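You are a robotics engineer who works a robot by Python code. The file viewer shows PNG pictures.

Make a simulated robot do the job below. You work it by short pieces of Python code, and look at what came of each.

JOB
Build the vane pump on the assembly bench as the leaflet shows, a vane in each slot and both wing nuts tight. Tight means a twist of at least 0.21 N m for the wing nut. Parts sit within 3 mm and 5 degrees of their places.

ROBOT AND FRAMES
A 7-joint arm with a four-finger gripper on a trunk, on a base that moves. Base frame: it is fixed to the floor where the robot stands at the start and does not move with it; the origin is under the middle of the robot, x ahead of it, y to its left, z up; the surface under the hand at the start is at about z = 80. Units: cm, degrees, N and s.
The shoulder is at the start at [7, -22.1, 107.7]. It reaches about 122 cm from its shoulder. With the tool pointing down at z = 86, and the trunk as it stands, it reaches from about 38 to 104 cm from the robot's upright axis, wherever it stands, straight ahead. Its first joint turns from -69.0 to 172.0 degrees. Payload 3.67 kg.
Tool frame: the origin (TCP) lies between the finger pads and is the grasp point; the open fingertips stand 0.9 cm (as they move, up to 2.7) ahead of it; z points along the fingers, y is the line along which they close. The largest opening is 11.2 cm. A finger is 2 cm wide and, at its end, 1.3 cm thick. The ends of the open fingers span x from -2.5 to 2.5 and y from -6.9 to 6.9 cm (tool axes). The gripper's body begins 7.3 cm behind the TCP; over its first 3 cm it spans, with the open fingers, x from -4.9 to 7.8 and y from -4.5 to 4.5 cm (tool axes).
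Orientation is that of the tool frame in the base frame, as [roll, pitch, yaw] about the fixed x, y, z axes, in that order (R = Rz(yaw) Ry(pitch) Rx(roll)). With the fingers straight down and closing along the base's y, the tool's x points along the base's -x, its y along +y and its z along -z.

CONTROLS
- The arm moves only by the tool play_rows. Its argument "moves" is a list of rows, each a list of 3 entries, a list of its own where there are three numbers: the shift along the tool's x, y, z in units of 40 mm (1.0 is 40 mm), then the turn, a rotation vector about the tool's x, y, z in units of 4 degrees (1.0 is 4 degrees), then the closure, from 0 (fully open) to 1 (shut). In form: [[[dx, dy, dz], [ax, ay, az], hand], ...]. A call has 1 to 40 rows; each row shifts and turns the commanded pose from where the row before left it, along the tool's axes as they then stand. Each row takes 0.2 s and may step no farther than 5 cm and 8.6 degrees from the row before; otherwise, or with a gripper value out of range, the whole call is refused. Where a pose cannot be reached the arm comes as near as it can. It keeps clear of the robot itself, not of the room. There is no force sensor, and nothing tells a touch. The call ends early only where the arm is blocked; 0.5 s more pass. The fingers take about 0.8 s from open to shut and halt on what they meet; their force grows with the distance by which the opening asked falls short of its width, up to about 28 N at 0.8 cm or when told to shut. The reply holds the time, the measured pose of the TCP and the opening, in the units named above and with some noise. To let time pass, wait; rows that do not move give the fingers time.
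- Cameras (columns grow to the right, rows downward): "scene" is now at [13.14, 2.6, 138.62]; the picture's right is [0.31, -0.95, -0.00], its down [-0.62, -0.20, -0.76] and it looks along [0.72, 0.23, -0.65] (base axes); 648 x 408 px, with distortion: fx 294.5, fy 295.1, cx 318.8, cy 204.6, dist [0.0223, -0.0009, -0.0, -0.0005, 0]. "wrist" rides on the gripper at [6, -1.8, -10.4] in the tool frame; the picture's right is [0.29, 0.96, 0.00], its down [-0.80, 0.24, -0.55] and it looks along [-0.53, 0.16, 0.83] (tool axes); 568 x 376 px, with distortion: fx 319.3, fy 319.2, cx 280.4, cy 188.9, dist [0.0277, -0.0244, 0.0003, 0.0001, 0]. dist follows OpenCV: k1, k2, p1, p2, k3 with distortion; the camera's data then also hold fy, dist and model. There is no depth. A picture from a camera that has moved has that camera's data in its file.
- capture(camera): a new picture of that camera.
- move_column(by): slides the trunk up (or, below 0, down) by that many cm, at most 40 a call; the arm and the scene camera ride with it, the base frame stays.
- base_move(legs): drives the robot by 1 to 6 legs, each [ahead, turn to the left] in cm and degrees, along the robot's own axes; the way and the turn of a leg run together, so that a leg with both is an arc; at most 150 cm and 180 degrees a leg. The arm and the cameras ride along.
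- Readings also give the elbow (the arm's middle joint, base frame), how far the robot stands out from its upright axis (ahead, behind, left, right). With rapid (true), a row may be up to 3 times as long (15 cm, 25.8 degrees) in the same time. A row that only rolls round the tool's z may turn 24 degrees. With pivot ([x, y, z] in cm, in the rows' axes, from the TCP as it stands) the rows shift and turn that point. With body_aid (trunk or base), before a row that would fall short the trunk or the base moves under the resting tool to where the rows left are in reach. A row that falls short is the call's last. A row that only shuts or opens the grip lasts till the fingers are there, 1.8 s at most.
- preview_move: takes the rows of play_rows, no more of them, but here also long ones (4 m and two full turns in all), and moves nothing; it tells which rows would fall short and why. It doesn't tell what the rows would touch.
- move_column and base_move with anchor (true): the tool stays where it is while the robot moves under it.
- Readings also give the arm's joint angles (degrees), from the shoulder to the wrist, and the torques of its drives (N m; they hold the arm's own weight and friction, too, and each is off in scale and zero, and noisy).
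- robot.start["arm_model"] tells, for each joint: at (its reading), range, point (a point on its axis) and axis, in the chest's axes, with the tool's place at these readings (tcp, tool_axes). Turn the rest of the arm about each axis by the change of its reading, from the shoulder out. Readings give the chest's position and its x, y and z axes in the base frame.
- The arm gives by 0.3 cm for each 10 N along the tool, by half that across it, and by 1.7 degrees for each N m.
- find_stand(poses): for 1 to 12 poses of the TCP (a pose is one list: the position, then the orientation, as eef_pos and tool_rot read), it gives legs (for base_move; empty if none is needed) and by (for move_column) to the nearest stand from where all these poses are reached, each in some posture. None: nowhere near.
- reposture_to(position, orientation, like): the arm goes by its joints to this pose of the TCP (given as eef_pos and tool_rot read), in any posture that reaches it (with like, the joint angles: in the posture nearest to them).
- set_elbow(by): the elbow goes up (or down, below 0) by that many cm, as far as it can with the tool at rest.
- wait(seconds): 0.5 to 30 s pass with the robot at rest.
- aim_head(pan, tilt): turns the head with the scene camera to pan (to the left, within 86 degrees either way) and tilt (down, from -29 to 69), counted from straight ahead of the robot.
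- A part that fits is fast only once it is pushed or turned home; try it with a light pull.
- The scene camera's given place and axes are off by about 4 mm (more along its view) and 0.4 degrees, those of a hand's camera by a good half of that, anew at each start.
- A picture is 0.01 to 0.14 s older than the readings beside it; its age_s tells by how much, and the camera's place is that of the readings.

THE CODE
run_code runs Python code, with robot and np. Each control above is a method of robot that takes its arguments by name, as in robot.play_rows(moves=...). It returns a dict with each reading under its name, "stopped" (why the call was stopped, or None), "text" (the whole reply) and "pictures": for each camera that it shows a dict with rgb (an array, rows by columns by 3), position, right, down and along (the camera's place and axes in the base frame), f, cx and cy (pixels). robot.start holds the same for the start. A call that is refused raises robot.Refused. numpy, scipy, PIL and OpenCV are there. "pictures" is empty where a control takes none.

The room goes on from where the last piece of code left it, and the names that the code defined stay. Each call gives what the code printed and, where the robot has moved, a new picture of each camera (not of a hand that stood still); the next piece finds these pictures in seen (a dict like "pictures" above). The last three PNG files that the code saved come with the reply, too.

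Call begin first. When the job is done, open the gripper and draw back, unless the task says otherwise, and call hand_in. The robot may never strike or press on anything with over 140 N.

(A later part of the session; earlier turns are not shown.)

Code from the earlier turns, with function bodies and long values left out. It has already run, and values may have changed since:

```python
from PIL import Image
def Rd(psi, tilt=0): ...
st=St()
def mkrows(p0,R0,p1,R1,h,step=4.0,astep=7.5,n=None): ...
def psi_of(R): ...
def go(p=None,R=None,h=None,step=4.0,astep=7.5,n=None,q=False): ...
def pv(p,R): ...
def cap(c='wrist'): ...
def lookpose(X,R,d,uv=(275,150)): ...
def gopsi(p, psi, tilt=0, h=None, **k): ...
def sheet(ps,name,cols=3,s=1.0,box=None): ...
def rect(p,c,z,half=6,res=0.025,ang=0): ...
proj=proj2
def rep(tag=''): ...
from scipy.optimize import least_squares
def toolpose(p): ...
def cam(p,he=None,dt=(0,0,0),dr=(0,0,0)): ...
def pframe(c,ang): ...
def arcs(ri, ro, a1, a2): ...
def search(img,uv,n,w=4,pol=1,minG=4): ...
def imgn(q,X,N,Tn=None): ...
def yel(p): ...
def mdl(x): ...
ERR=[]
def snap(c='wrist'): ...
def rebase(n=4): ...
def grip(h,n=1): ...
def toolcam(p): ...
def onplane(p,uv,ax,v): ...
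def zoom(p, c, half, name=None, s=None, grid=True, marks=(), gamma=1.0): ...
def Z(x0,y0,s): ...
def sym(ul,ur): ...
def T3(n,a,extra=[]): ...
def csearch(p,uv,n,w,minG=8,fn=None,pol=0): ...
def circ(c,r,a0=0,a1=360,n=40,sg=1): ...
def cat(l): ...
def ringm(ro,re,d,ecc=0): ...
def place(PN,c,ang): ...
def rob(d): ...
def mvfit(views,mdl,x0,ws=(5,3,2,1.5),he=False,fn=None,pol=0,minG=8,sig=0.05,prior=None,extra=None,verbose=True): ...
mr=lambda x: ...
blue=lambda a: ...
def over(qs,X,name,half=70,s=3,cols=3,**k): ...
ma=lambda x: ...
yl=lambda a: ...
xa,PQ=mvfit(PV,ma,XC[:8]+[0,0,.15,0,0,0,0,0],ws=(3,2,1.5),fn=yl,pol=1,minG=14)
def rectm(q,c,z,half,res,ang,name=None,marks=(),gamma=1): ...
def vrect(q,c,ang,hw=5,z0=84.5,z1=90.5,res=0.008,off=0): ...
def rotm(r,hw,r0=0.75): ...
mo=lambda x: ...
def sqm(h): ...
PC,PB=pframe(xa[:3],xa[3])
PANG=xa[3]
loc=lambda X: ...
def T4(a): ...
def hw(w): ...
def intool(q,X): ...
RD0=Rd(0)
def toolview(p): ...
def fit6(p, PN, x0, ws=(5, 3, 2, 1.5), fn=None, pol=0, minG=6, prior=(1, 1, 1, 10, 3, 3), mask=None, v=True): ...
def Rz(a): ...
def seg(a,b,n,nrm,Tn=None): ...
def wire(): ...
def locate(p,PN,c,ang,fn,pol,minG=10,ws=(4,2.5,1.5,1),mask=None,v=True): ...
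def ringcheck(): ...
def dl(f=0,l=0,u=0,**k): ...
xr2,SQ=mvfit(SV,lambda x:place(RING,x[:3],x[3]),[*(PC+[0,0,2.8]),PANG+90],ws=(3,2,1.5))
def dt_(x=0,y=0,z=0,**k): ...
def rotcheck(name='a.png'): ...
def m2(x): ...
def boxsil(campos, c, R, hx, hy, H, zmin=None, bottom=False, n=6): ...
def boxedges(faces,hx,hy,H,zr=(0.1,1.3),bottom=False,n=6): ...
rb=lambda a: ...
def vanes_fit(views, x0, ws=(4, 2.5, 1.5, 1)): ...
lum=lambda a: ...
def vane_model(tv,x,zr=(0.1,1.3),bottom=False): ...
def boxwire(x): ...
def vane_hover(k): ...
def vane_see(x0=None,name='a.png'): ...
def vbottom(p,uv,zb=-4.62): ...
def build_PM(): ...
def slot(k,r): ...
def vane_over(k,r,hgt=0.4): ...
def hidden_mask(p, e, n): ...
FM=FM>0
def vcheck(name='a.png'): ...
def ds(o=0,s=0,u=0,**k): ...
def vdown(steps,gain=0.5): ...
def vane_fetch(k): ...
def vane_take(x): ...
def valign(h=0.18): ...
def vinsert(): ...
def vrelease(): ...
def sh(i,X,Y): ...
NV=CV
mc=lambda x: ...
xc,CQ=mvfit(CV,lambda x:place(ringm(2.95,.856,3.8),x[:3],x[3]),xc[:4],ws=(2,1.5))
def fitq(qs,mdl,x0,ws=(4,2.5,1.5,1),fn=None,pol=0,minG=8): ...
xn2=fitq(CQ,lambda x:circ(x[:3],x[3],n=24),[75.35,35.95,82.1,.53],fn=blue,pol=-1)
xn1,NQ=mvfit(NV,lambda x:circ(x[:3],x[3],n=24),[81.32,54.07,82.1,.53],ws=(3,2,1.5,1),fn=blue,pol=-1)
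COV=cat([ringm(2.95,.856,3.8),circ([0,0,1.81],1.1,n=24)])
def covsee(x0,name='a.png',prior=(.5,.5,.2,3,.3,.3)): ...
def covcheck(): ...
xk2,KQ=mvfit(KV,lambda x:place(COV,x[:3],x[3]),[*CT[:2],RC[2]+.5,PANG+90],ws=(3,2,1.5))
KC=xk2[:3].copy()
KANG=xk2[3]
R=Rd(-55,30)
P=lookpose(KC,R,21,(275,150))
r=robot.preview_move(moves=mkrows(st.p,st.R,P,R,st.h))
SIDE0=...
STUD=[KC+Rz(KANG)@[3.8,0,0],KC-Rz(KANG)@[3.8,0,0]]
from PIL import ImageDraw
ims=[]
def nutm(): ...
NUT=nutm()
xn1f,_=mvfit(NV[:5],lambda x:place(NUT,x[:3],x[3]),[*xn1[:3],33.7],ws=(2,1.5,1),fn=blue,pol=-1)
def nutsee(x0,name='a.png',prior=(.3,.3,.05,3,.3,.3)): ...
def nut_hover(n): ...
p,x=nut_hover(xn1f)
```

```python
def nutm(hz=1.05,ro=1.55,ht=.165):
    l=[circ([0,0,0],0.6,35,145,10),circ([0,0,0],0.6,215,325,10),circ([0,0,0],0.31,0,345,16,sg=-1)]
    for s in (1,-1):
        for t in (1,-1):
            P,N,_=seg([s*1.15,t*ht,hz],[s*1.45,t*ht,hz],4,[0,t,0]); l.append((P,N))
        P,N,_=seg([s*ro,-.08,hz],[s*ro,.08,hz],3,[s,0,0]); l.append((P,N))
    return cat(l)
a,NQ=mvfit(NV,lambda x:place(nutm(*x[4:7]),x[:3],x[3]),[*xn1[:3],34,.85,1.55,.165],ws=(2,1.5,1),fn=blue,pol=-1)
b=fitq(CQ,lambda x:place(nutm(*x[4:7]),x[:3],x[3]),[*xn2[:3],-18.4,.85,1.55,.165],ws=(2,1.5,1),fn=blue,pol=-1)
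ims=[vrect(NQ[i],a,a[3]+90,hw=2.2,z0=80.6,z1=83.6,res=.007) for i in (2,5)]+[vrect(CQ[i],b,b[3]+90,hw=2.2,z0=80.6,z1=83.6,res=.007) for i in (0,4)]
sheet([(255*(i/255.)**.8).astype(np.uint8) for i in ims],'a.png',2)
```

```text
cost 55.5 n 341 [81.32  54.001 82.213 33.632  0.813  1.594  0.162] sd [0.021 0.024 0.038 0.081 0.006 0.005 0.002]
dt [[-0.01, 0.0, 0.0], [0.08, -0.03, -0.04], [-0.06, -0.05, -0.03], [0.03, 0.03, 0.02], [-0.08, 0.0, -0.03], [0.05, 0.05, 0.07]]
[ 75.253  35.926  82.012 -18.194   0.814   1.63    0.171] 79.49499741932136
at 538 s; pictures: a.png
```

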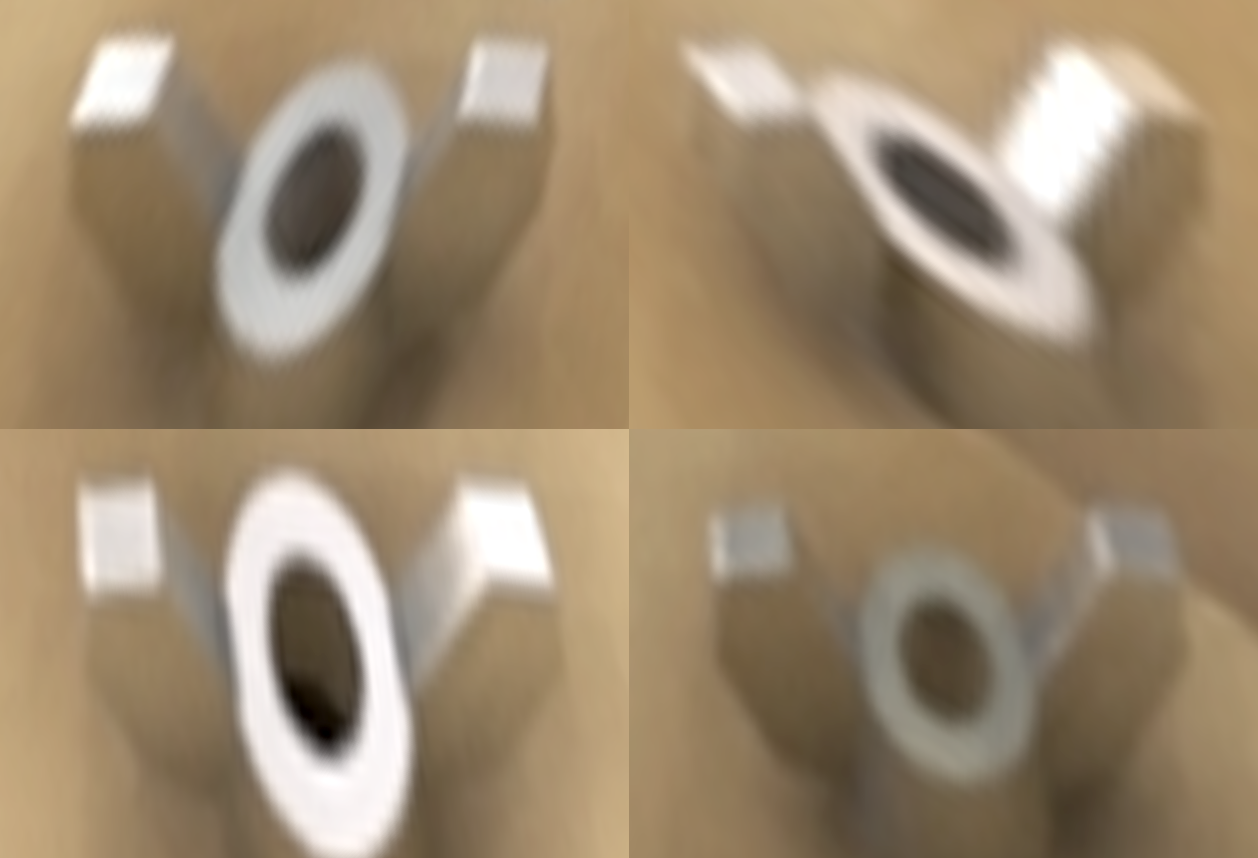

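```python
NUT=nutm(.813,1.61,.166)
p,x=nutsee(x*[1,1,1,0,0,0],prior=(.3,.3,.15,3,.3,.3))
def nut_centre(x,ztgt=-2.92):
    for i in range(4):
        e=x[:3]-[0,-0.02,ztgt]
        if abs(e[0])<.06 and abs(e[1])<.05 and abs(e[2])<.08 and abs(x[3])<1.5: break
        st.psi+=x[3]*(abs(x[3])>.7)
        go(st.p+st.R@RD0.T@(e*.8*(np.abs(e)>.03)),Rd(st.psi),q=True); p,x=nutsee(np.r_[x[:3]-e*.8,0,0,0],prior=(.3,.3,.1,3,.3,.3))
    return x
x=nut_centre(x)
```

```text
fit [-0.093 -0.18  -2.959 -1.558  0.024 -0.226] sd [0.027 0.008 0.059 0.22  0.242 0.267] inl 51 / 58
2.46 [81.282 54.122 85.133] [81.333 54.01  85.11 ]
zoom a.png x0,y0,s= 223 75 8
fit [-0.089 -0.    -2.887 -0.232 -0.016 -0.243] sd [0.025 0.008 0.054 0.223 0.243 0.275] inl 50 / 58
2.46 [81.383 54.036 85.127] [81.347 53.863 85.079]
zoom a.png x0,y0,s= 223 75 8
fit [-0.004  0.004 -2.87  -0.014  0.067 -0.207] sd [0.025 0.008 0.053 0.222 0.242 0.258] inl 51 / 58
2.46 [81.241 53.995 85.064] [81.288 53.823 85.106]
zoom a.png x0,y0,s= 223 75 8
at 540 s; pictures: scene, wrist, a.png
```

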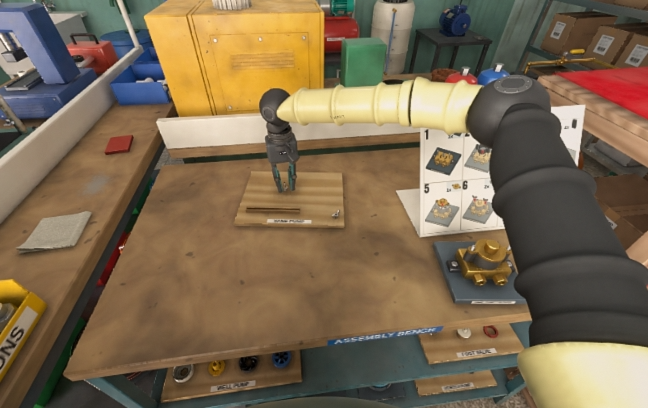

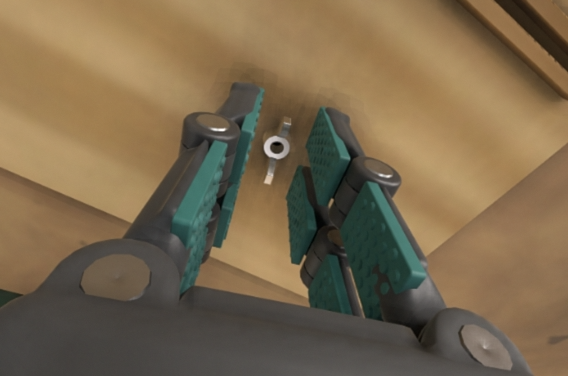

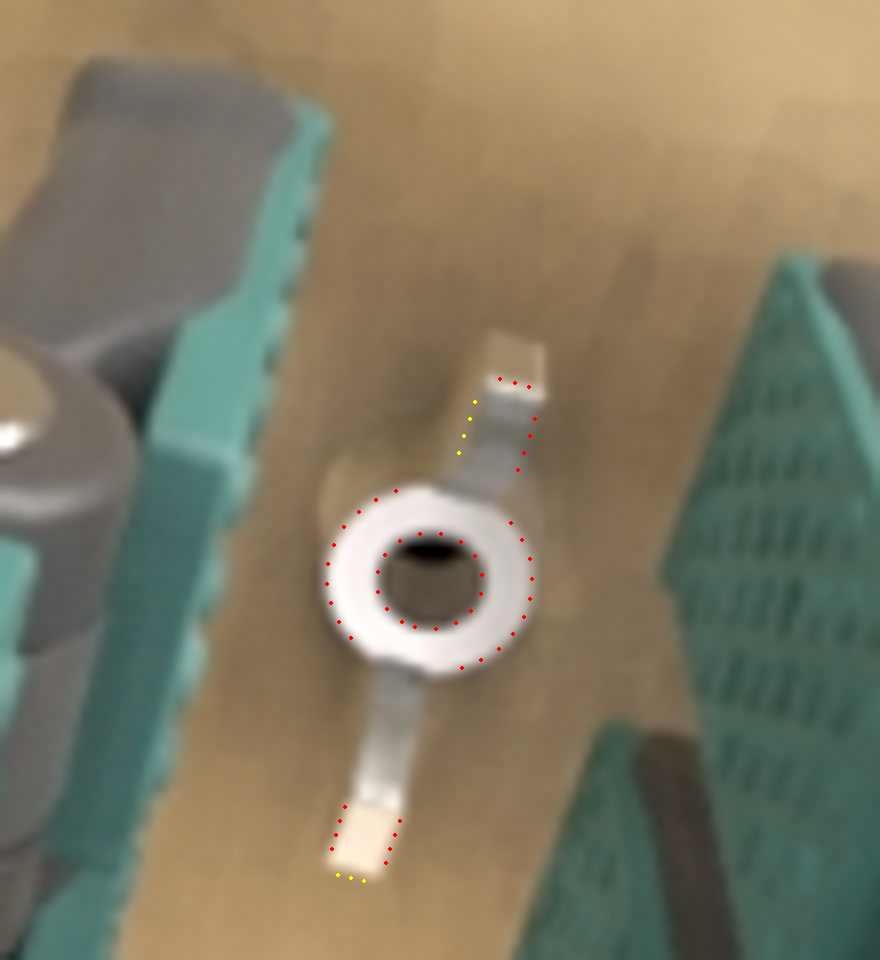

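```python
NH=np.array([0.01,-0.015,-2.9]); ps=[]
for w in (1.5,0.9,0): print(grip(hw(w))); ps.append(snap())
go(st.p+[0,0,1.0],step=.5,q=True); go(st.p+[0,0,3],step=1.5,q=True); ps.append(snap()); print(ps[-1]['w'])
tv=toolview(ps[0]); X=place(NUT,NH,0)[0]
sheet([zoom(p,(280,135),(35,50),None,8,marks=[(proj(tv,X),'red')],gamma=.7) for p in ps[1:]],'a.png',3)
s=cap('scene'); zoom(s,proj(s,st.p-[0,0,3])[0],25,'b.png',16);
```

```text
1.5
0.83
0.32
0.32
zoom None x0,y0,s= 245 85 8
zoom None x0,y0,s= 245 85 8
zoom None x0,y0,s= 245 85 8
zoom b.png x0,y0,s= 261 154 16
at 546 s; pictures: scene, wrist, a.png, b.png
```

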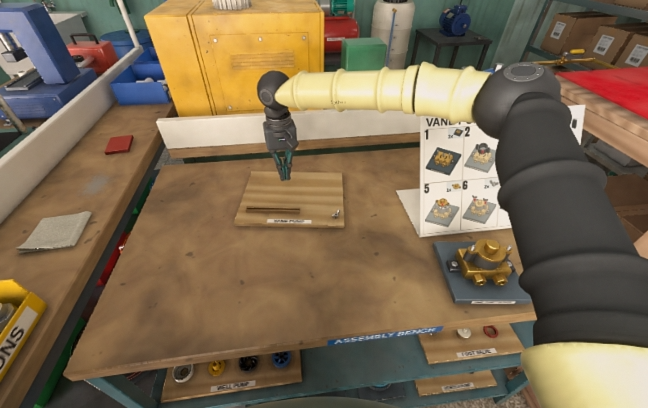

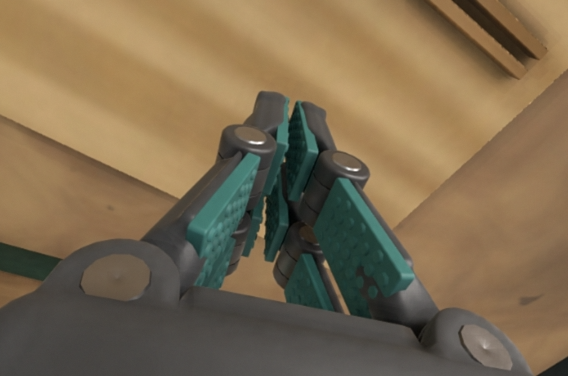

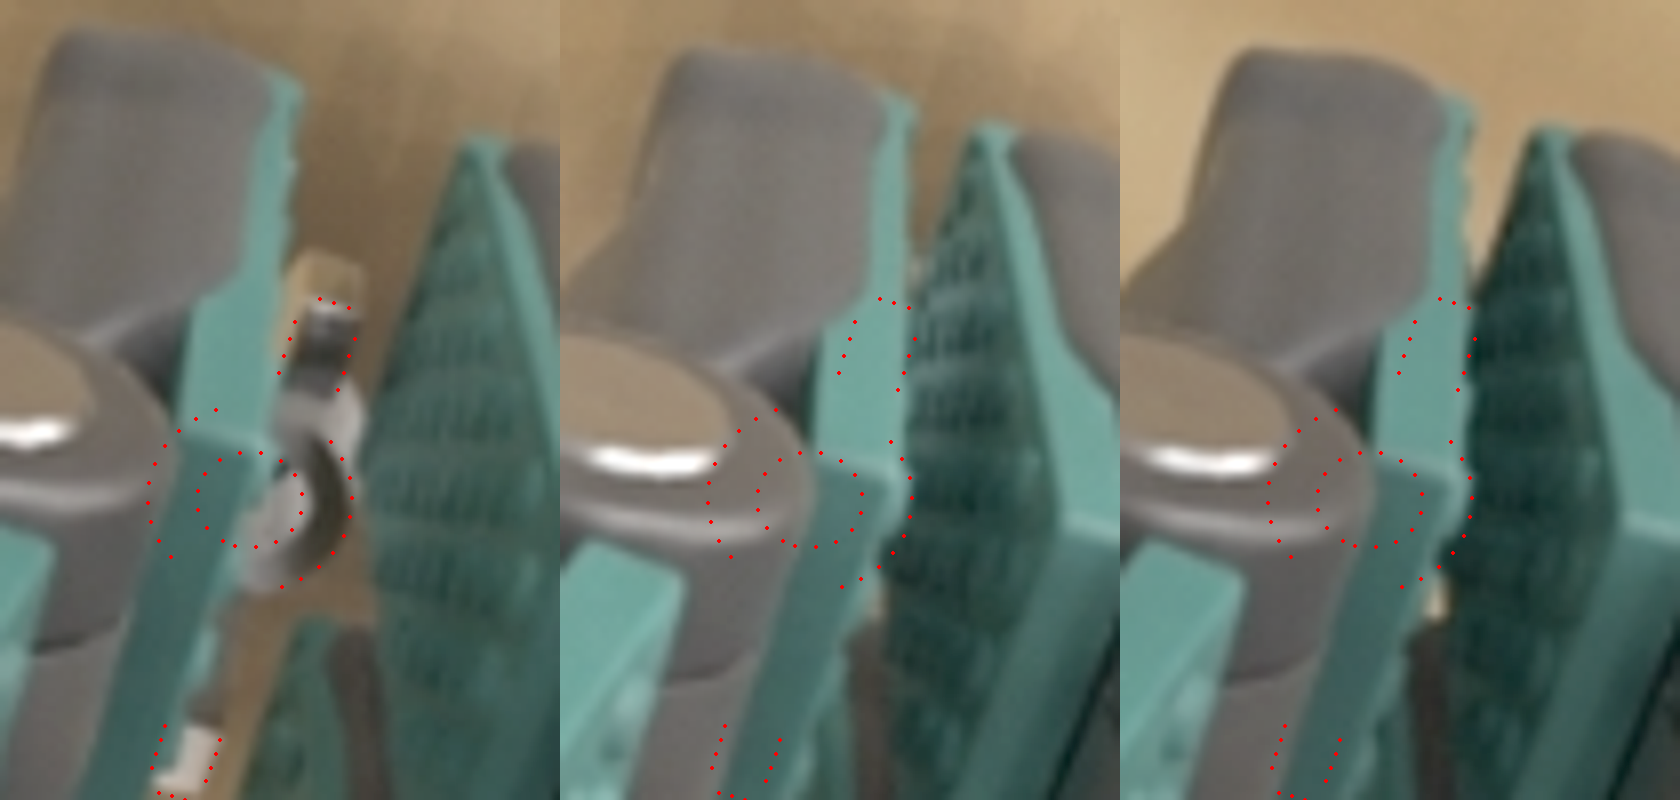

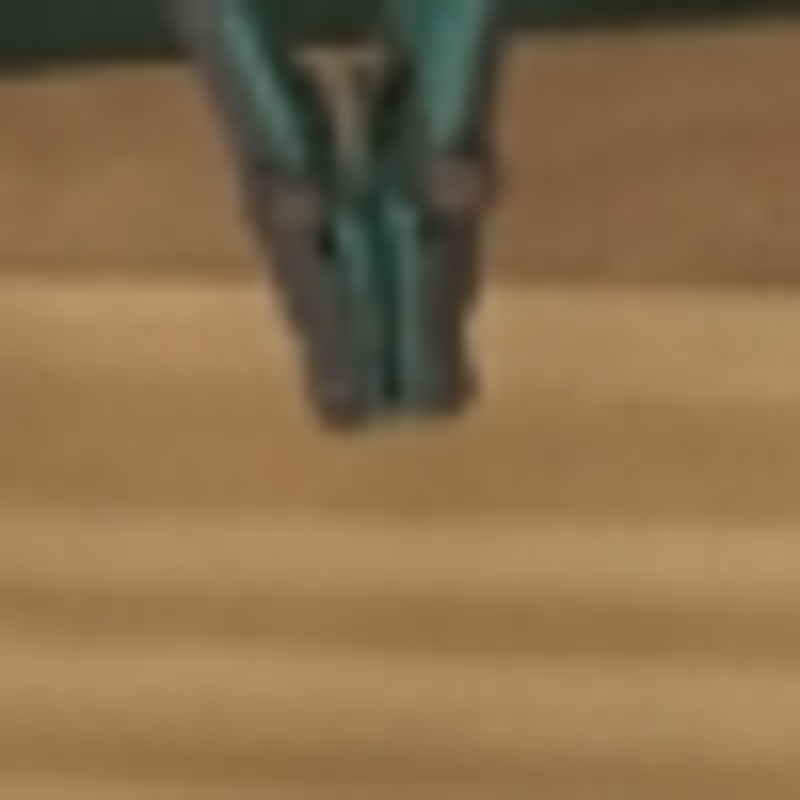

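```python
NBH=0.95
def ncheck(name='a.png',mask=hidden_mask,v=True):
    p=snap(); t,X=locate(p,COV,KC,KANG,None,0,7,mask=mask,v=False,ws=(4,2.5,1.5,1))
    Rw=p['T'][1]@RD0.T; b=t+Rw@(NH-[0,0,NBH]); st.e=b-st.S; st.t=t
    if v: print('psi %.0f'%st.psi,'nut bottom rel stud/cover',st.e,'inl',len(X),'shift',t-p['T'][0],'t-cmd',t-st.p,'w',p['w'],'aerr',ERR[-1][3:].round(1),'tq',st.r['joint torques'])
    q=cam(p,dt=t-p['T'][0]); 
    if name:
        import io,contextlib
        with contextlib.redirect_stdout(io.StringIO()):
            zoom(p,(284,130),(170,130),name,3,marks=[(proj(q,place(COV,KC,KANG)[0]),'yellow'),(proj(p,X),'red')],gamma=.8)
    return q
def nut_over(k,psi=45):
    st.S=STUD[k]; P=st.S+[0,0,1.6]-Rz(psi)@(NH-[0,0,NBH])
    go([*st.p[:2],97.5],q=True); gopsi([P[0],P[1],97.5],psi,step=3.5,astep=6); go(P+[0,0,1],step=1.5,q=True); go(P,step=.5,q=True)
    return ncheck()
q=nut_over(0); print(st.r['text'])
```

```text
psi 45 nut bottom rel stud/cover [-0.102  0.246  1.798] inl 71 shift [-0.125  0.113  0.201] t-cmd [-0.077  0.242  0.198] w 0.32 aerr [ 0.1  0.4 -0.2] tq [26.21, -10.66, 17.02, -1.51, 0.15, 0.58, -0.16]
t: 552.4
eef_pos: [68.71, 3.68, 94.11]
tool_rot: [179.7, -0.3, -135.2]
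width: 0.32
joint angles: [116.6, 80.1, 72.9, 133.1, 99.8, 93.8, -146.6]
joint torques: [26.21, -10.66, 17.02, -1.51, 0.15, 0.58, -0.16]
elbow: [55.37, -42.25, 112.51]
trunk travel left (down, up): [-52.5, 31.5]
robot x, y, heading: [7.38, 15.4, 25.6]
stands out: [56.2, 28.0, 30.0, 81.3]
chest position: [7.42, 15.31, 107.93]
chest axes: [[0.9023, 0.4311, -0.0002], [-0.4311, 0.9023, 0.0007], [0.0005, -0.0005, 1.0]]
head pan, tilt: [-5.0, 42.0]
at 552 s; pictures: scene, wrist, a.png
```

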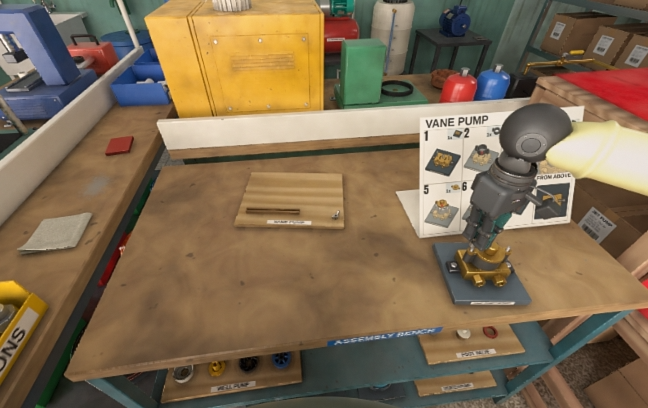

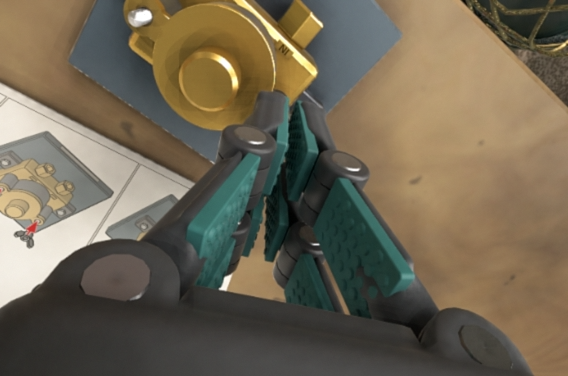

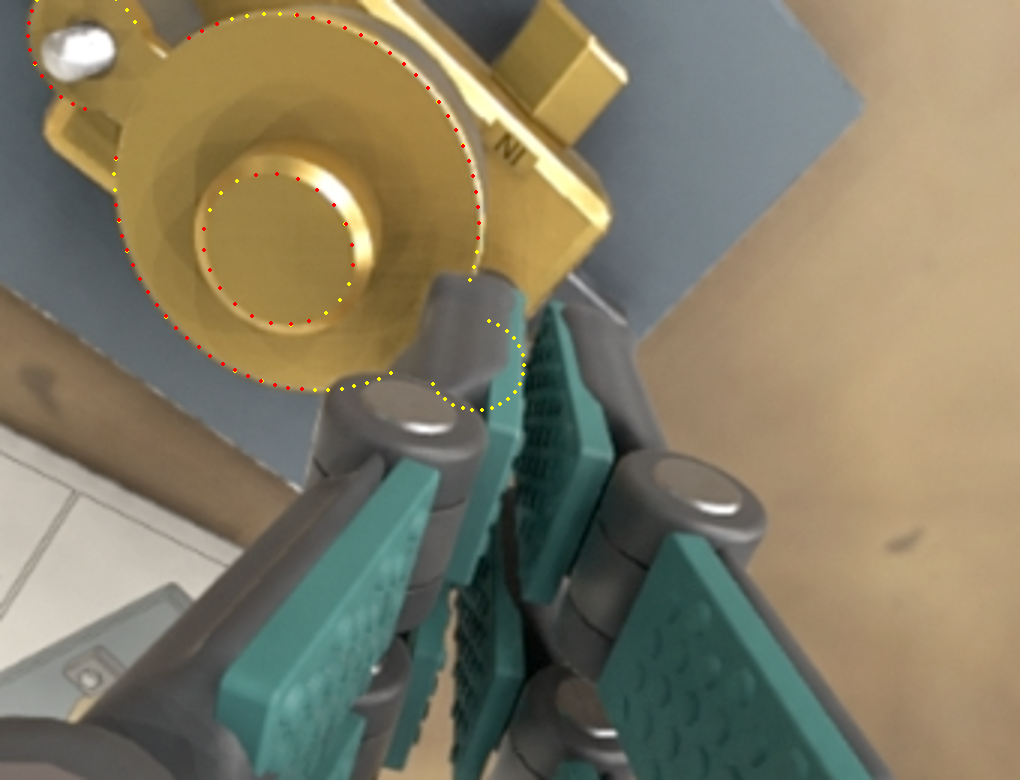

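```python
def platem(campos,x):
    # x: cf,cl,half,ztop,zbot in pump frame
    cl=loc(campos); l=[]
    for ax in (0,1):
        for s in (1,-1):
            near=s*(cl[ax]-x[ax])>x[2]; z=x[4] if near else x[3]
            a=np.zeros(3);b=np.zeros(3);n=np.zeros(3); a[ax]=b[ax]=x[ax]+s*x[2]; a[1-ax]=x[1-ax]-7.2;b[1-ax]=x[1-ax]+7.2;a[2]=b[2]=z;n[ax]=s
            P,N,_=seg(a,b,24,n); l.append((PC+P@PB,N@PB))
    return cat(l)
def openmask(e): return (e[:,0]>142)&(e[:,0]<400)&(e[:,1]<280)|(e[:,1]<52)|((e[:,0]>142)&(e[:,1]<145))
xp=np.array([0,0,7.85,-3.27,-5.0])
views=KQ+[SIDE0]
for w in (4,2.5,1.5):
    O=[]
    for v in views:
        X,N=platem(v['position'],xp); uv,n=imgn(v,X,N); e,ok,b=csearch(v,uv,n,w,10,lambda a:a[...,0],1); O.append((e,n,ok&openmask(uv)))
    s=least_squares(lambda x:np.concatenate([rob(((proj(v,platem(v['position'],x)[0])-e)*n).sum(1)[ok]/max(.3,w/5)) for v,(e,n,ok) in zip(views,O)]),xp); xp=s.x; print(xp,s.cost,sum(o[2].sum() for o in O))
for v,(e,n,ok) in zip(views,O):
    d=((proj(v,platem(v['position'],xp)[0])-e)*n).sum(1).reshape(4,-1); k=ok.reshape(4,-1); print([np.round(np.median(a[b]),2) if b.any() else None for a,b in zip(d,k)])
qq=cam(q)
zoom(q,(215,75),(85,75),'a.png',6,marks=[(proj(qq,place(COV,KC,KANG)[0]),'blue'),(proj(q,place(COV,KC,KANG)[0]),'red')],gamma=.8)
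zoom(q,(240,100),(200,100),'b.png',3,marks=[(proj(qq,platem(qq['position'],xp)[0]),'blue'),(proj(q,platem(q['position'],xp)[0]),'red')],gamma=.8);
```

```text
[ 0.008  0.016  7.883 -3.296 -7.422] 56.511079507181954 466
[ 0.007  0.014  7.883 -3.298 -9.004] 105.16857088829087 458
[ 0.005  0.01   7.883 -3.301 -8.843] 193.2087238100359 461
[np.float64(0.17), np.float64(0.41), np.float64(0.04), np.float64(-0.18)]
[np.float64(-0.02), np.float64(0.03), np.float64(-1.55), np.float64(-0.28)]
[np.float64(0.02), np.float64(0.38), np.float64(-0.5), np.float64(-0.04)]
[np.float64(0.02), np.float64(0.42), np.float64(-0.73), np.float64(0.1)]
[np.float64(0.38), np.float64(0.05), np.float64(-0.56), np.float64(-0.21)]
[np.float64(0.27), np.float64(1.79), np.float64(-0.35), np.float64(-0.37)]
[np.float64(0.38), np.float64(0.47), None, np.float64(-0.14)]
[np.float64(0.11), np.float64(-0.22), None, np.float64(-0.28)]
zoom a.png x0,y0,s= 130 0 6
zoom b.png x0,y0,s= 40 0 3
at 552 s; pictures: a.png, b.png
```

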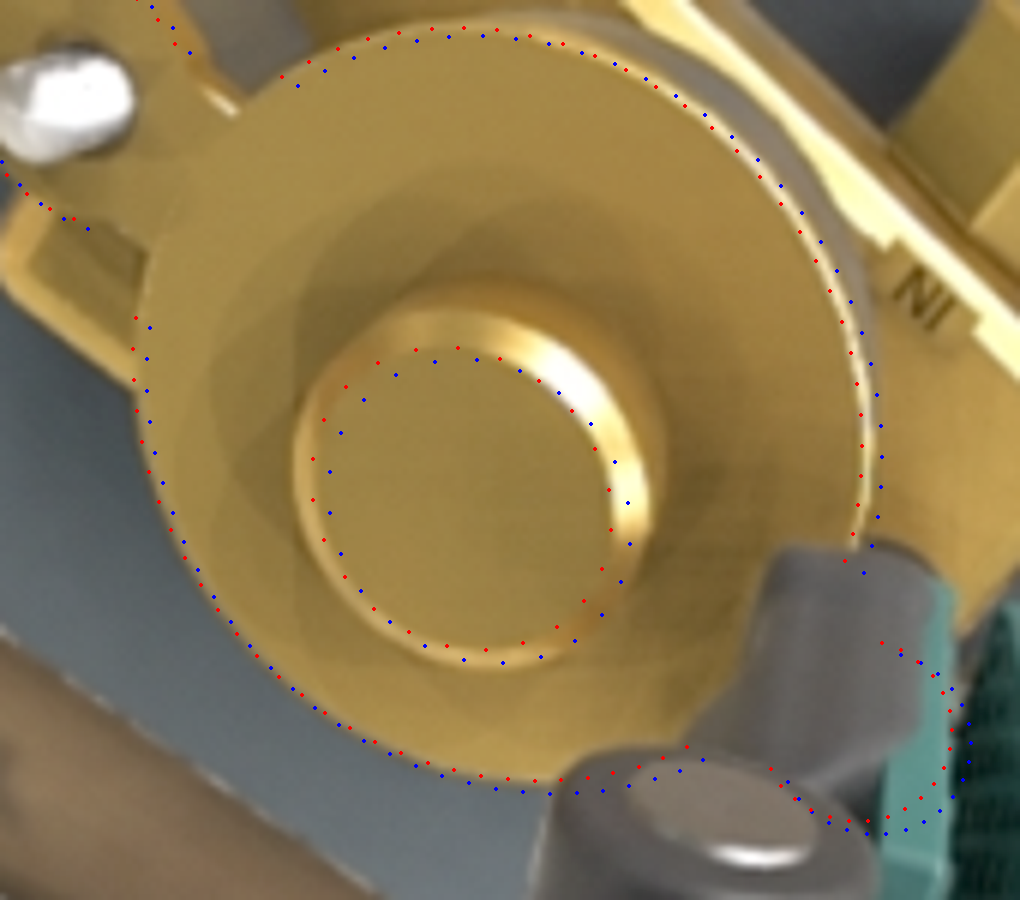

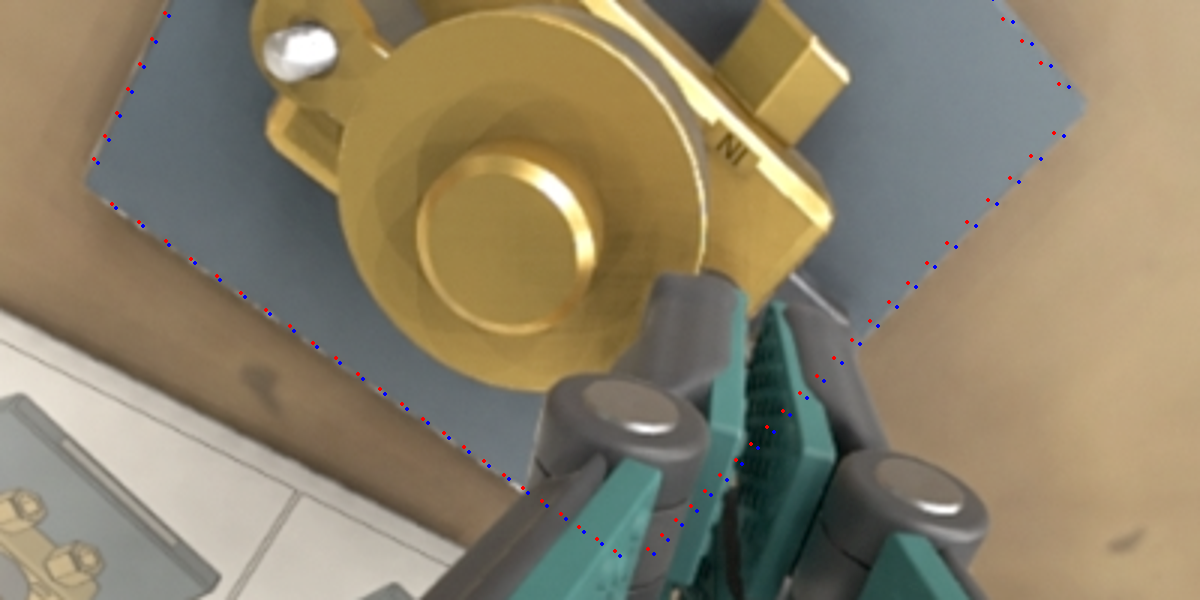

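```python
xp=np.array([0.005,0.01,7.883,-3.30,-5.1])
def locate2(p,fm=None,ws=(4,2.5,1.5,1),ears=True):
    fm=FM if fm is None else fm
    X1,N1=platem(p['position'],xp)
    X2,N2=place(ringm(2.95,.856,3.8),KC,KANG); d=X2-p['position']; k=(d*N2).sum(1)/np.linalg.norm(d,axis=1)>-0.02
    if not ears: k[60:]=False
    X2,N2=X2[k],N2[k]
    X3,N3=circ(KC+[0,0,1.81],1.1,0,348,30)
    sets=[(X1,N1,lambda a:a[...,0],1,10),(X2,N2,None,0,8),(X3,N3,None,0,8)]
    x=np.zeros(6)
    for w in ws:
        q=cam(p,dt=x[:3],dr=x[3:]); E=[];Nn=[];XX=[]
        for X,N,fn,pol,g in sets:
            uv,n=imgn(q,X,N); e,ok,b=csearch(p,uv,n,w,g,fn,pol); u=np.clip(np.round(e).astype(int),0,[567,375]); ok&=~fm[u[:,1],u[:,0]]
            E.append(e[ok]);Nn.append(n[ok]);XX.append(X[ok])
        E,Nn,XX=map(np.concatenate,(E,Nn,XX))
        f=lambda x:np.r_[rob(((proj(cam(p,dt=x[:3],dr=x[3:]),XX)-E)*Nn).sum(1)/max(.4,w/5)),x[:3]/.06,x[3:]/.04]
        s=least_squares(f,x,max_nfev=15); x=s.x
    q=cam(p,dt=x[:3],dr=x[3:]); d=((proj(q,XX)-E)*Nn).sum(1)
    return q,XX[abs(d)<.7],x
def ncheck(name='a.png',fm=None,v=True):
    p=snap(); q,X,x=locate2(p,fm); t,R=q['T']
    b=t+R@RD0.T@(NH-[0,0,NBH]); st.e=b-st.S; st.t=t
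    if v: print('psi %.0f'%st.psi,'nut rel stud',st.e,'inl',len(X),'shift',x[:3],'t-cmd',t-st.p,'w',p['w'],'aerr',ERR[-1][3:].round(1),'tq',st.r['joint torques'])
    if name:
        import io,contextlib
        with contextlib.redirect_stdout(io.StringIO()):
            zoom(p,(284,130),(200,130),name,3,marks=[(proj(q,place(COV,KC,KANG)[0]),'yellow'),(proj(q,X),'red')],gamma=.8)
    return q
OM=np.ones((376,568),bool); yy,xx_=np.mgrid[:376,:568]; OM=~openmask(np.stack([xx_.ravel(),yy.ravel()],1)).reshape(376,568)
for v in KQ: print(locate2(v,OM)[2][:3], locate2(cam(v),OM)[0]['T'][0]-v['T'][0])
q=ncheck()
```

```text
[-0.006 -0.007  0.027] [-0.013  0.008  0.036]
[-0.113 -0.045  0.045] [-0.025 -0.015 -0.04 ]
[-0.059  0.069 -0.048] [ 0.007 -0.007  0.011]
[ 0.041 -0.021  0.016] [-0.001 -0.001  0.003]
[ 0.036 -0.048 -0.037] [-0.003  0.001 -0.001]
[ 0.018  0.015 -0.015] [ 0.004  0.006 -0.022]
[0.005 0.088 0.072] [-0.045  0.059  0.073]
psi 45 nut rel stud [-0.031  0.249  1.647] inl 71 shift [-0.059  0.119  0.04 ] t-cmd [-0.01   0.248  0.047] w 0.32 aerr [ 0.1  0.4 -0.2] tq [27.2, -12.28, 16.47, -3.07, -0.09, 0.44, -0.24]
at 553 s; pictures: scene, wrist, a.png
```

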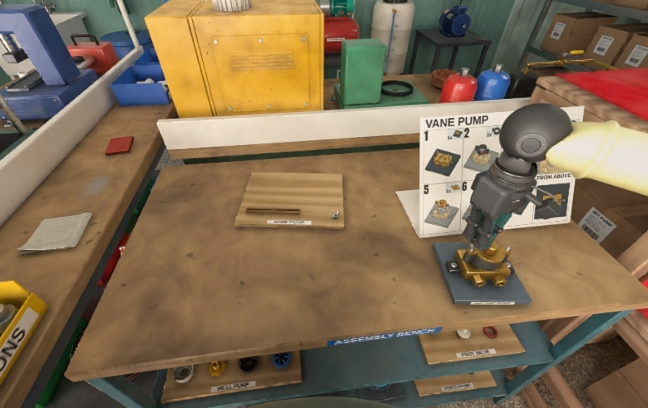

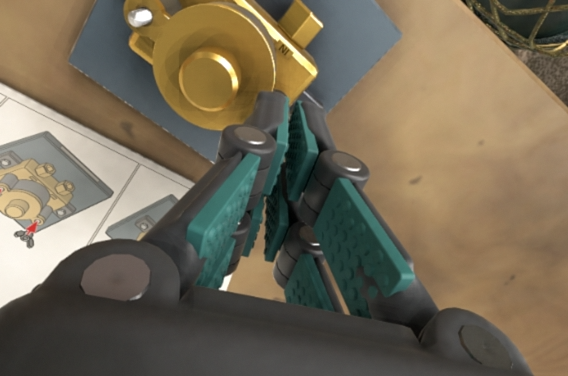

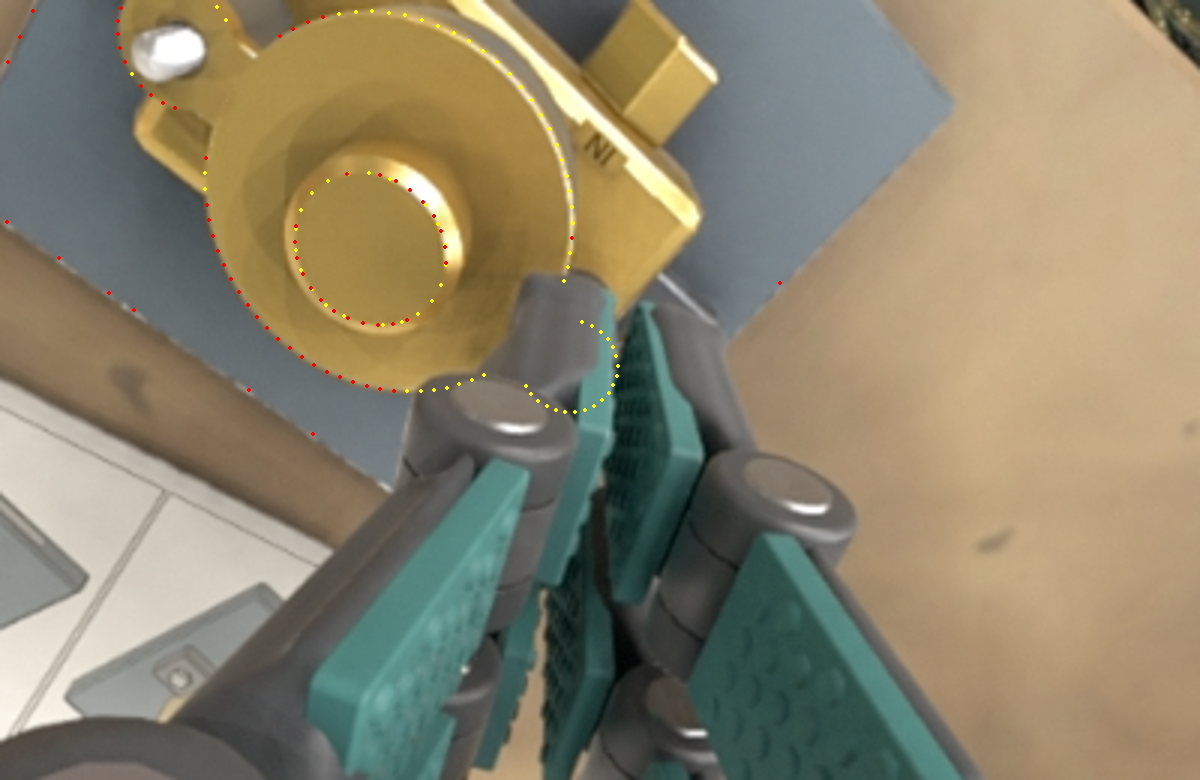

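```python
def platem(campos,x):
    # x: 4 edge offsets, ztop, rot
    cl=loc(campos); l=[]; i=0
    for ax in (0,1):
        for s in (1,-1):
            near=s*cl[ax]>x[i]; z=-5.1 if near else x[4]
            a=np.zeros(3);b=np.zeros(3);n=np.zeros(3); a[ax]=b[ax]=s*x[i]; a[1-ax]=-7.2;b[1-ax]=7.2;a[2]=b[2]=z;n[ax]=s
            P,N,_=seg(a,b,24,n); B=Rz(x[5]).T@PB; l.append((PC+P@B,N@B)); i+=1
    return cat(l)
xp=np.array([7.88,7.88,7.88,7.88,-3.3,0])
views=KQ+PQ+SQ
for w in (4,2.5,1.5):
    O=[]
    for v in views:
        X,N=platem(v['position'],xp); uv,n=imgn(v,X,N); e,ok,b=csearch(v,uv,n,w,10,lambda a:a[...,0],1); O.append((e,n,ok&openmask(uv)&(loc(X)[:,2]>-4)))
    s=least_squares(lambda x:np.concatenate([rob(((proj(v,platem(v['position'],x)[0])-e)*n).sum(1)[ok]/max(.3,w/5)) for v,(e,n,ok) in zip(views,O)]),xp); xp=s.x; print(xp,s.cost,sum(o[2].sum() for o in O))
for v,(e,n,ok) in zip(views,O):
    d=((proj(v,platem(v['position'],xp)[0])-e)*n).sum(1).reshape(4,-1); k=ok.reshape(4,-1); print([float(np.round(np.median(a[b]),2)) if b.sum()>2 else None for a,b in zip(d,k)],loc(v['position']).round(1))
q=ncheck()
X,N=platem(q['position'],xp); uv,n=imgn(q,X,N); e,ok,b=csearch(q,uv,n,4,10,lambda a:a[...,0],1); print((((uv-e)*n).sum(1)*ok).reshape(4,-1).round(1),loc(q['position']))
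```

```text
[ 7.891  7.861  7.939  7.899 -3.339 -0.015] 207.28315166292873 1397
[ 7.892  7.861  7.94   7.898 -3.339 -0.022] 353.48665761410655 1395
[ 7.892  7.86   7.939  7.896 -3.335 -0.023] 622.2982156747396 1390
[0.05, 0.04, None, -0.07] [-1.6  3.5 20.7]
[None, -0.32, -0.67, -0.19] [ 8.2  1.7 19.7]
[-0.11, -0.04, -0.18, 0.24] [ 1.9 -3.7 20.7]
[-0.12, 0.05, -0.14, 0.23] [-0.8  1.4 21.1]
[0.26, -0.33, -0.19, -0.01] [-0.2 -1.8 21.1]
[0.16, None, 0.01, -0.12] [-7.9 -1.9 19.7]
[0.24, 0.1, None, -0.17] [-2.  11.4 18.8]
[0.67, None, 0.49, 0.22] [-10.    0.8  18.9]
[0.48, -0.4, 0.58, -0.42] [-2.1 -0.9 21.3]
[0.78, 0.65, 0.76, None] [-4.8 -7.3 19. ]
[0.56, None, 0.6, -0.32] [-8.3 -4.5 18.8]
[0.63, 0.98, None, -0.22] [-7.1  7.7 19. ]
[0.49, -0.16, None, 0.03] [-0.1 11.  18.9]
[-0.07, -0.16, None, -0.22] [ 7.2  8.5 18.7]
[None, -0.21, -0.25, -0.22] [10.4  1.3 18.9]
[-0.17, -0.18, 0.56, -0.85] [ 7.7 -5.9 18.9]
[None, -0.06, -0.72, -0.84] [15.5  1.8 28. ]
[0.46, -0.07, None, -0.24] [-0.  10.5 30.5]
[0.63, None, 0.46, -0.38] [-15.1   0.7  27.9]
[0.48, None, 0.25, -0.32] [-4.8 -2.4 23.4]
[-0.27, 0.3, 0.02, 0.11] [-1.6  3.4 19.1]
[-1.17, 0.23, -0.55, 0.38] [ 7.6  1.6 18.2]
[-0.72, 0.07, -0.31, 0.05] [ 1.7 -3.3 19.2]
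[-0.52, 0.4, -0.38, 0.36] [-0.9  1.4 19.5]
[-0.21, 0.11, -0.21, 0.17] [-0.3 -1.6 19.5]
[0.19, None, -0.09, 0.56] [-7.5 -1.6 18.3]
psi 45 nut rel stud [-0.033  0.251  1.656] inl 79 shift [-0.06   0.116  0.049] t-cmd [-0.012  0.25   0.056] w 0.32 aerr [ 0.1  0.4 -0.2] tq [25.68, -11.42, 16.51, -2.49, 0.06, 0.26, -0.3]
[[ 0.1  0.1  0.   0.2 -0.   0.   0.1 -0.   0.  -0.   0.   0.1  0.  -0.   0.1  0.   0.  -0.   0.1  0.   0.  -0.  -0.  -0. ]
 [-0.   0.  -0.   0.  -0.  -0.   0.   0.   0.   0.  -0.   0.  -0.  -0.   0.  -0.  -0.  -0.  -0.  -0.   0.  -0.  -0.  -2.4]
 [-0.5 -0.7 -0.8 -0.7 -0.3 -0.1 -0.2 -0.2  0.2 -0.   0.   0.   0.   0.  -0.  -0.  -0.   4.   0.3 -0.   0.   0.  -0.   0. ]
 [ 0.   0.   0.  -0.  -0.   0.   0.  -0.   0.  -0.   0.  -0.   0.  -0.   0.  -0.  -0.   0.1 -0.1  0.3  0.2  0.4  0.5  0.8]] [-5.02  -0.193 19.634]
at 553 s; pictures: scene, wrist, a.png
```

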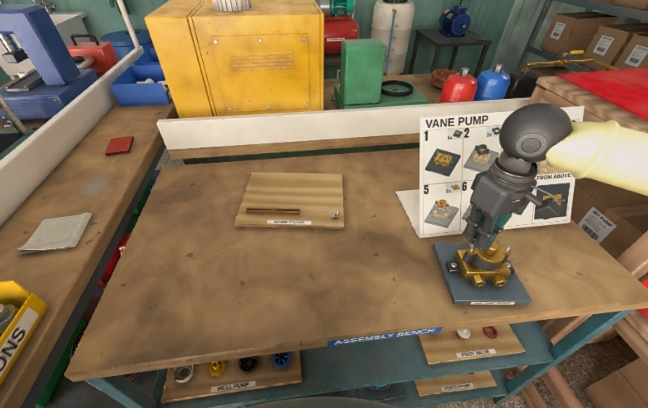

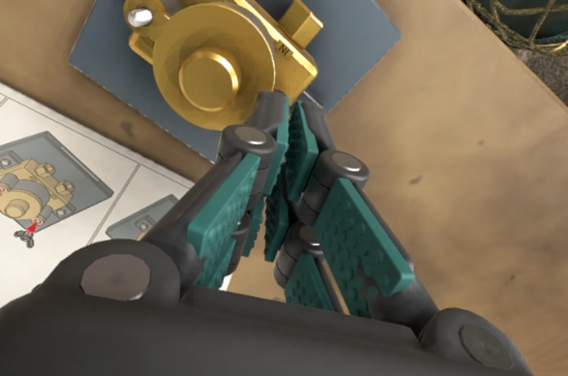

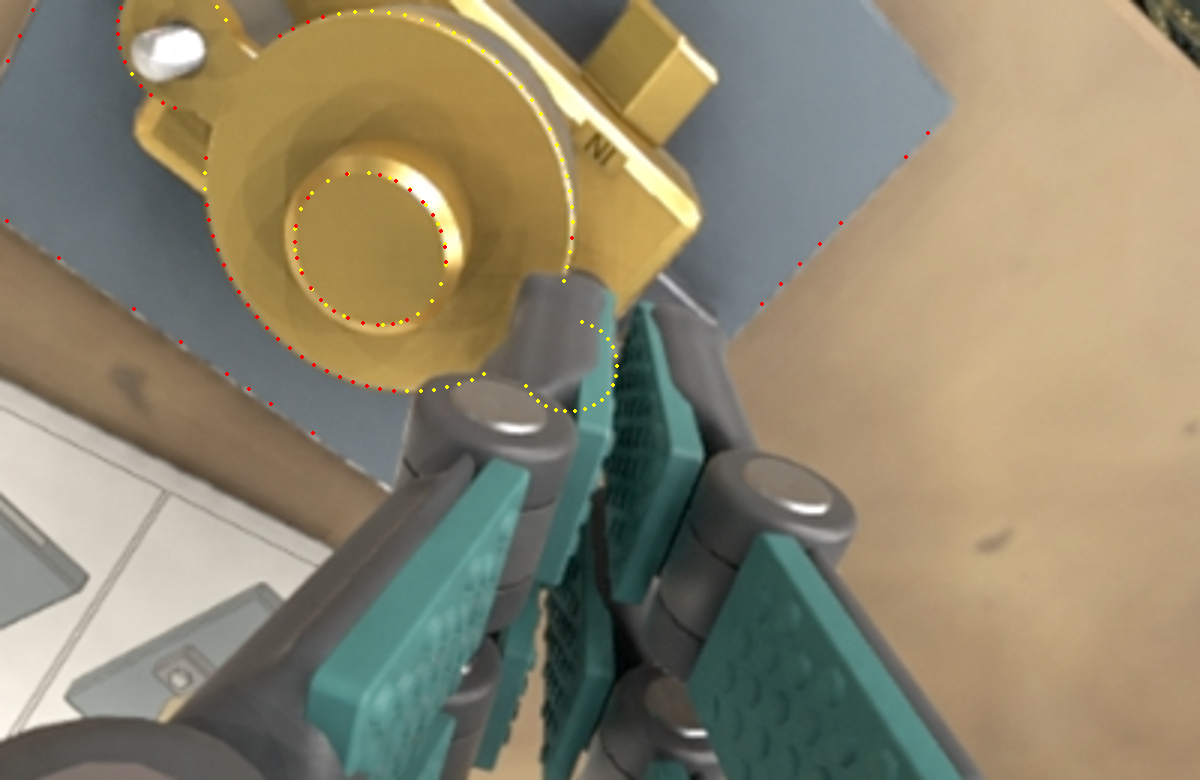

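```python
def nalign(h=1.35,tol=0.045):
    for i in range(6):
        e=st.e
        if np.abs(e[:2]).max()<tol and e[2]<h+.1: return True
        go(st.p+np.r_[-.75*e[:2]*(np.abs(e[:2])>.025),min(0,h-e[2])],q=True); ncheck()
    return np.abs(st.e[:2]).max()<tol+.02
if nalign():
    for d in (0.15,0.15,0.15,0.15):
        e=st.e; go(st.p+np.r_[-.4*e[:2]*(np.abs(e[:2])>.04),-d],q=True); q=ncheck()
        if st.t[2]-st.p[2]>0.22: break
```

```text
psi 45 nut rel stud [0.029 0.068 1.302] inl 80 shift [-0.026  0.05   0.043] t-cmd [0.025 0.259 0.007] w 0.32 aerr [-0.   0.4 -0.2] tq [26.68, -11.84, 16.16, -2.25, 0.1, 0.28, -0.26]
psi 45 nut rel stud [-0.025 -0.018  1.252] inl 80 shift [-0.097  0.019  0.061] t-cmd [-0.008  0.224 -0.042] w 0.32 aerr [-0.   0.4 -0.2] tq [26.07, -11.54, 15.83, -2.71, -0.03, 0.5, -0.24]
psi 45 nut rel stud [ 0.007 -0.066  1.119] inl 78 shift [ 0.063 -0.013  0.097] t-cmd [ 0.024  0.178 -0.025] w 0.32 aerr [-0.1  0.3 -0.2] tq [25.68, -10.71, 16.56, -1.66, -0.12, 0.43, -0.14]
psi 45 nut rel stud [ 0.02  -0.075  1.087] inl 74 shift [ 0.063 -0.005  0.088] t-cmd [0.039 0.14  0.093] w 0.32 aerr [-0.   0.4 -0.3] tq [25.26, -10.12, 16.64, -2.76, -0.43, 0.74, -0.22]
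psi 45 nut rel stud [ 0.015 -0.024  0.884] inl 76 shift [ 0.009  0.034 -0.026] t-cmd [0.032 0.165 0.04 ] w 0.32 aerr [-0.1  0.3 -0.2] tq [26.94, -10.61, 16.81, -3.57, -0.05, 0.39, -0.14]
psi 45 nut rel stud [-0.021 -0.05   0.737] inl 78 shift [0.038 0.05  0.002] t-cmd [-0.006  0.138  0.043] w 0.32 aerr [-0.1  0.3 -0.2] tq [26.48, -11.62, 16.15, -1.83, 0.04, 0.51, -0.29]
at 560 s; pictures: scene, wrist, a.png
```

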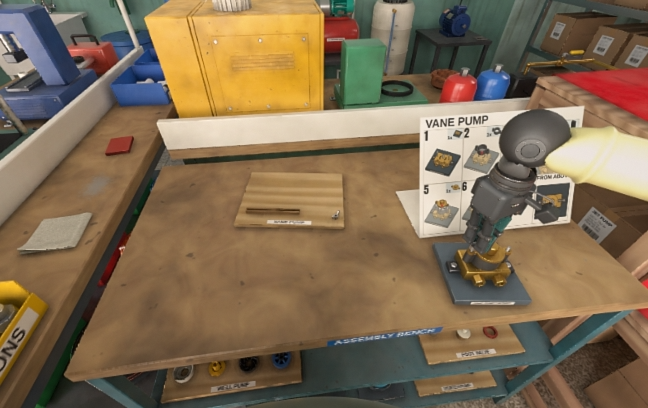

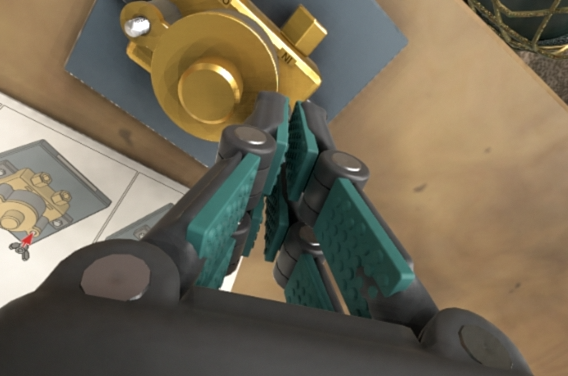

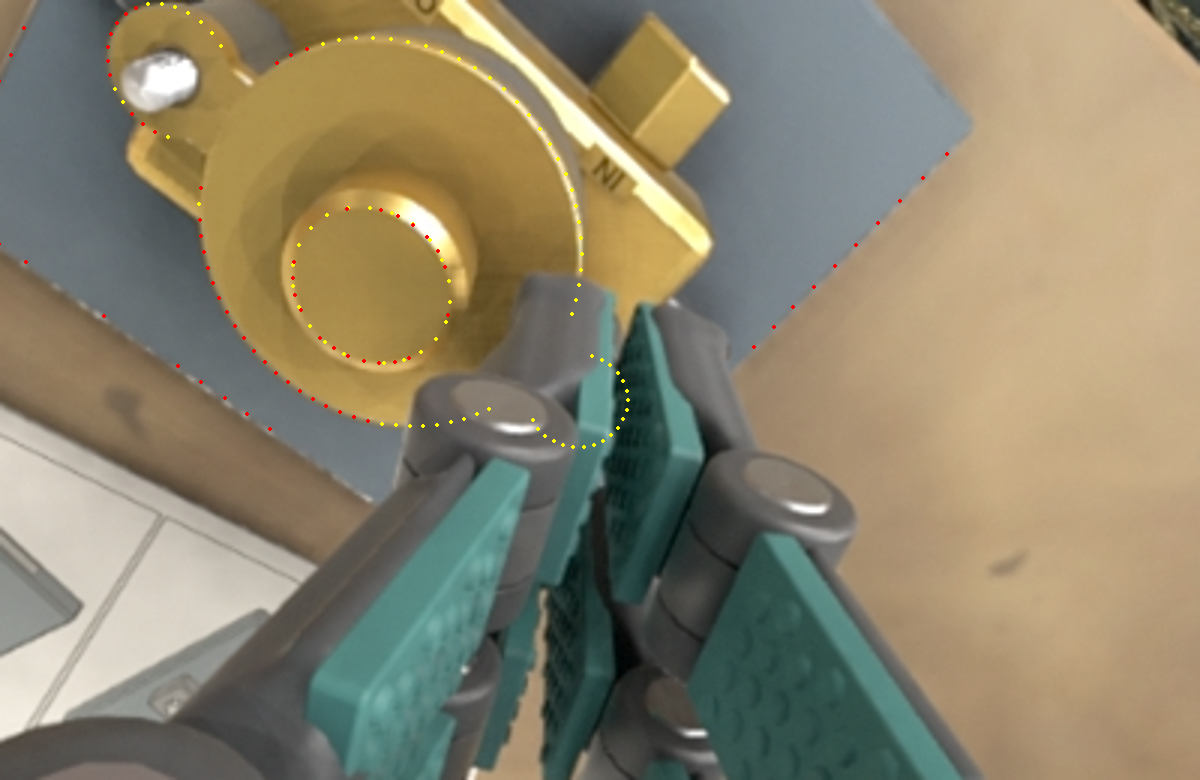

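```python
for d in (0.12,0.12,0.12):
    go(st.p+[0,0,-d],q=True); q=ncheck()
    if st.t[2]-st.p[2]>0.18: break
```

```text
psi 45 nut rel stud [ 0.012 -0.026  0.666] inl 76 shift [0.006 0.039 0.047] t-cmd [0.028 0.165 0.091] w 0.32 aerr [-0.1  0.3 -0.2] tq [26.19, -9.77, 16.64, -3.2, -0.2, 0.39, -0.12]
psi 45 nut rel stud [-0.071 -0.004  0.527] inl 74 shift [ 0.039  0.044 -0.041] t-cmd [-0.057  0.178  0.072] w 0.32 aerr [ 0.   0.3 -0.2] tq [26.5, -10.21, 16.49, -2.5, -0.37, 1.27, -0.29]
psi 45 nut rel stud [-0.072 -0.005  0.528] inl 76 shift [ 0.038  0.04  -0.039] t-cmd [-0.058  0.178  0.194] w 0.32 aerr [ 0.   0.3 -0.2] tq [25.11, -9.49, 15.11, -1.82, -0.41, 1.1, -0.17]
at 563 s; pictures: scene, wrist, a.png
```

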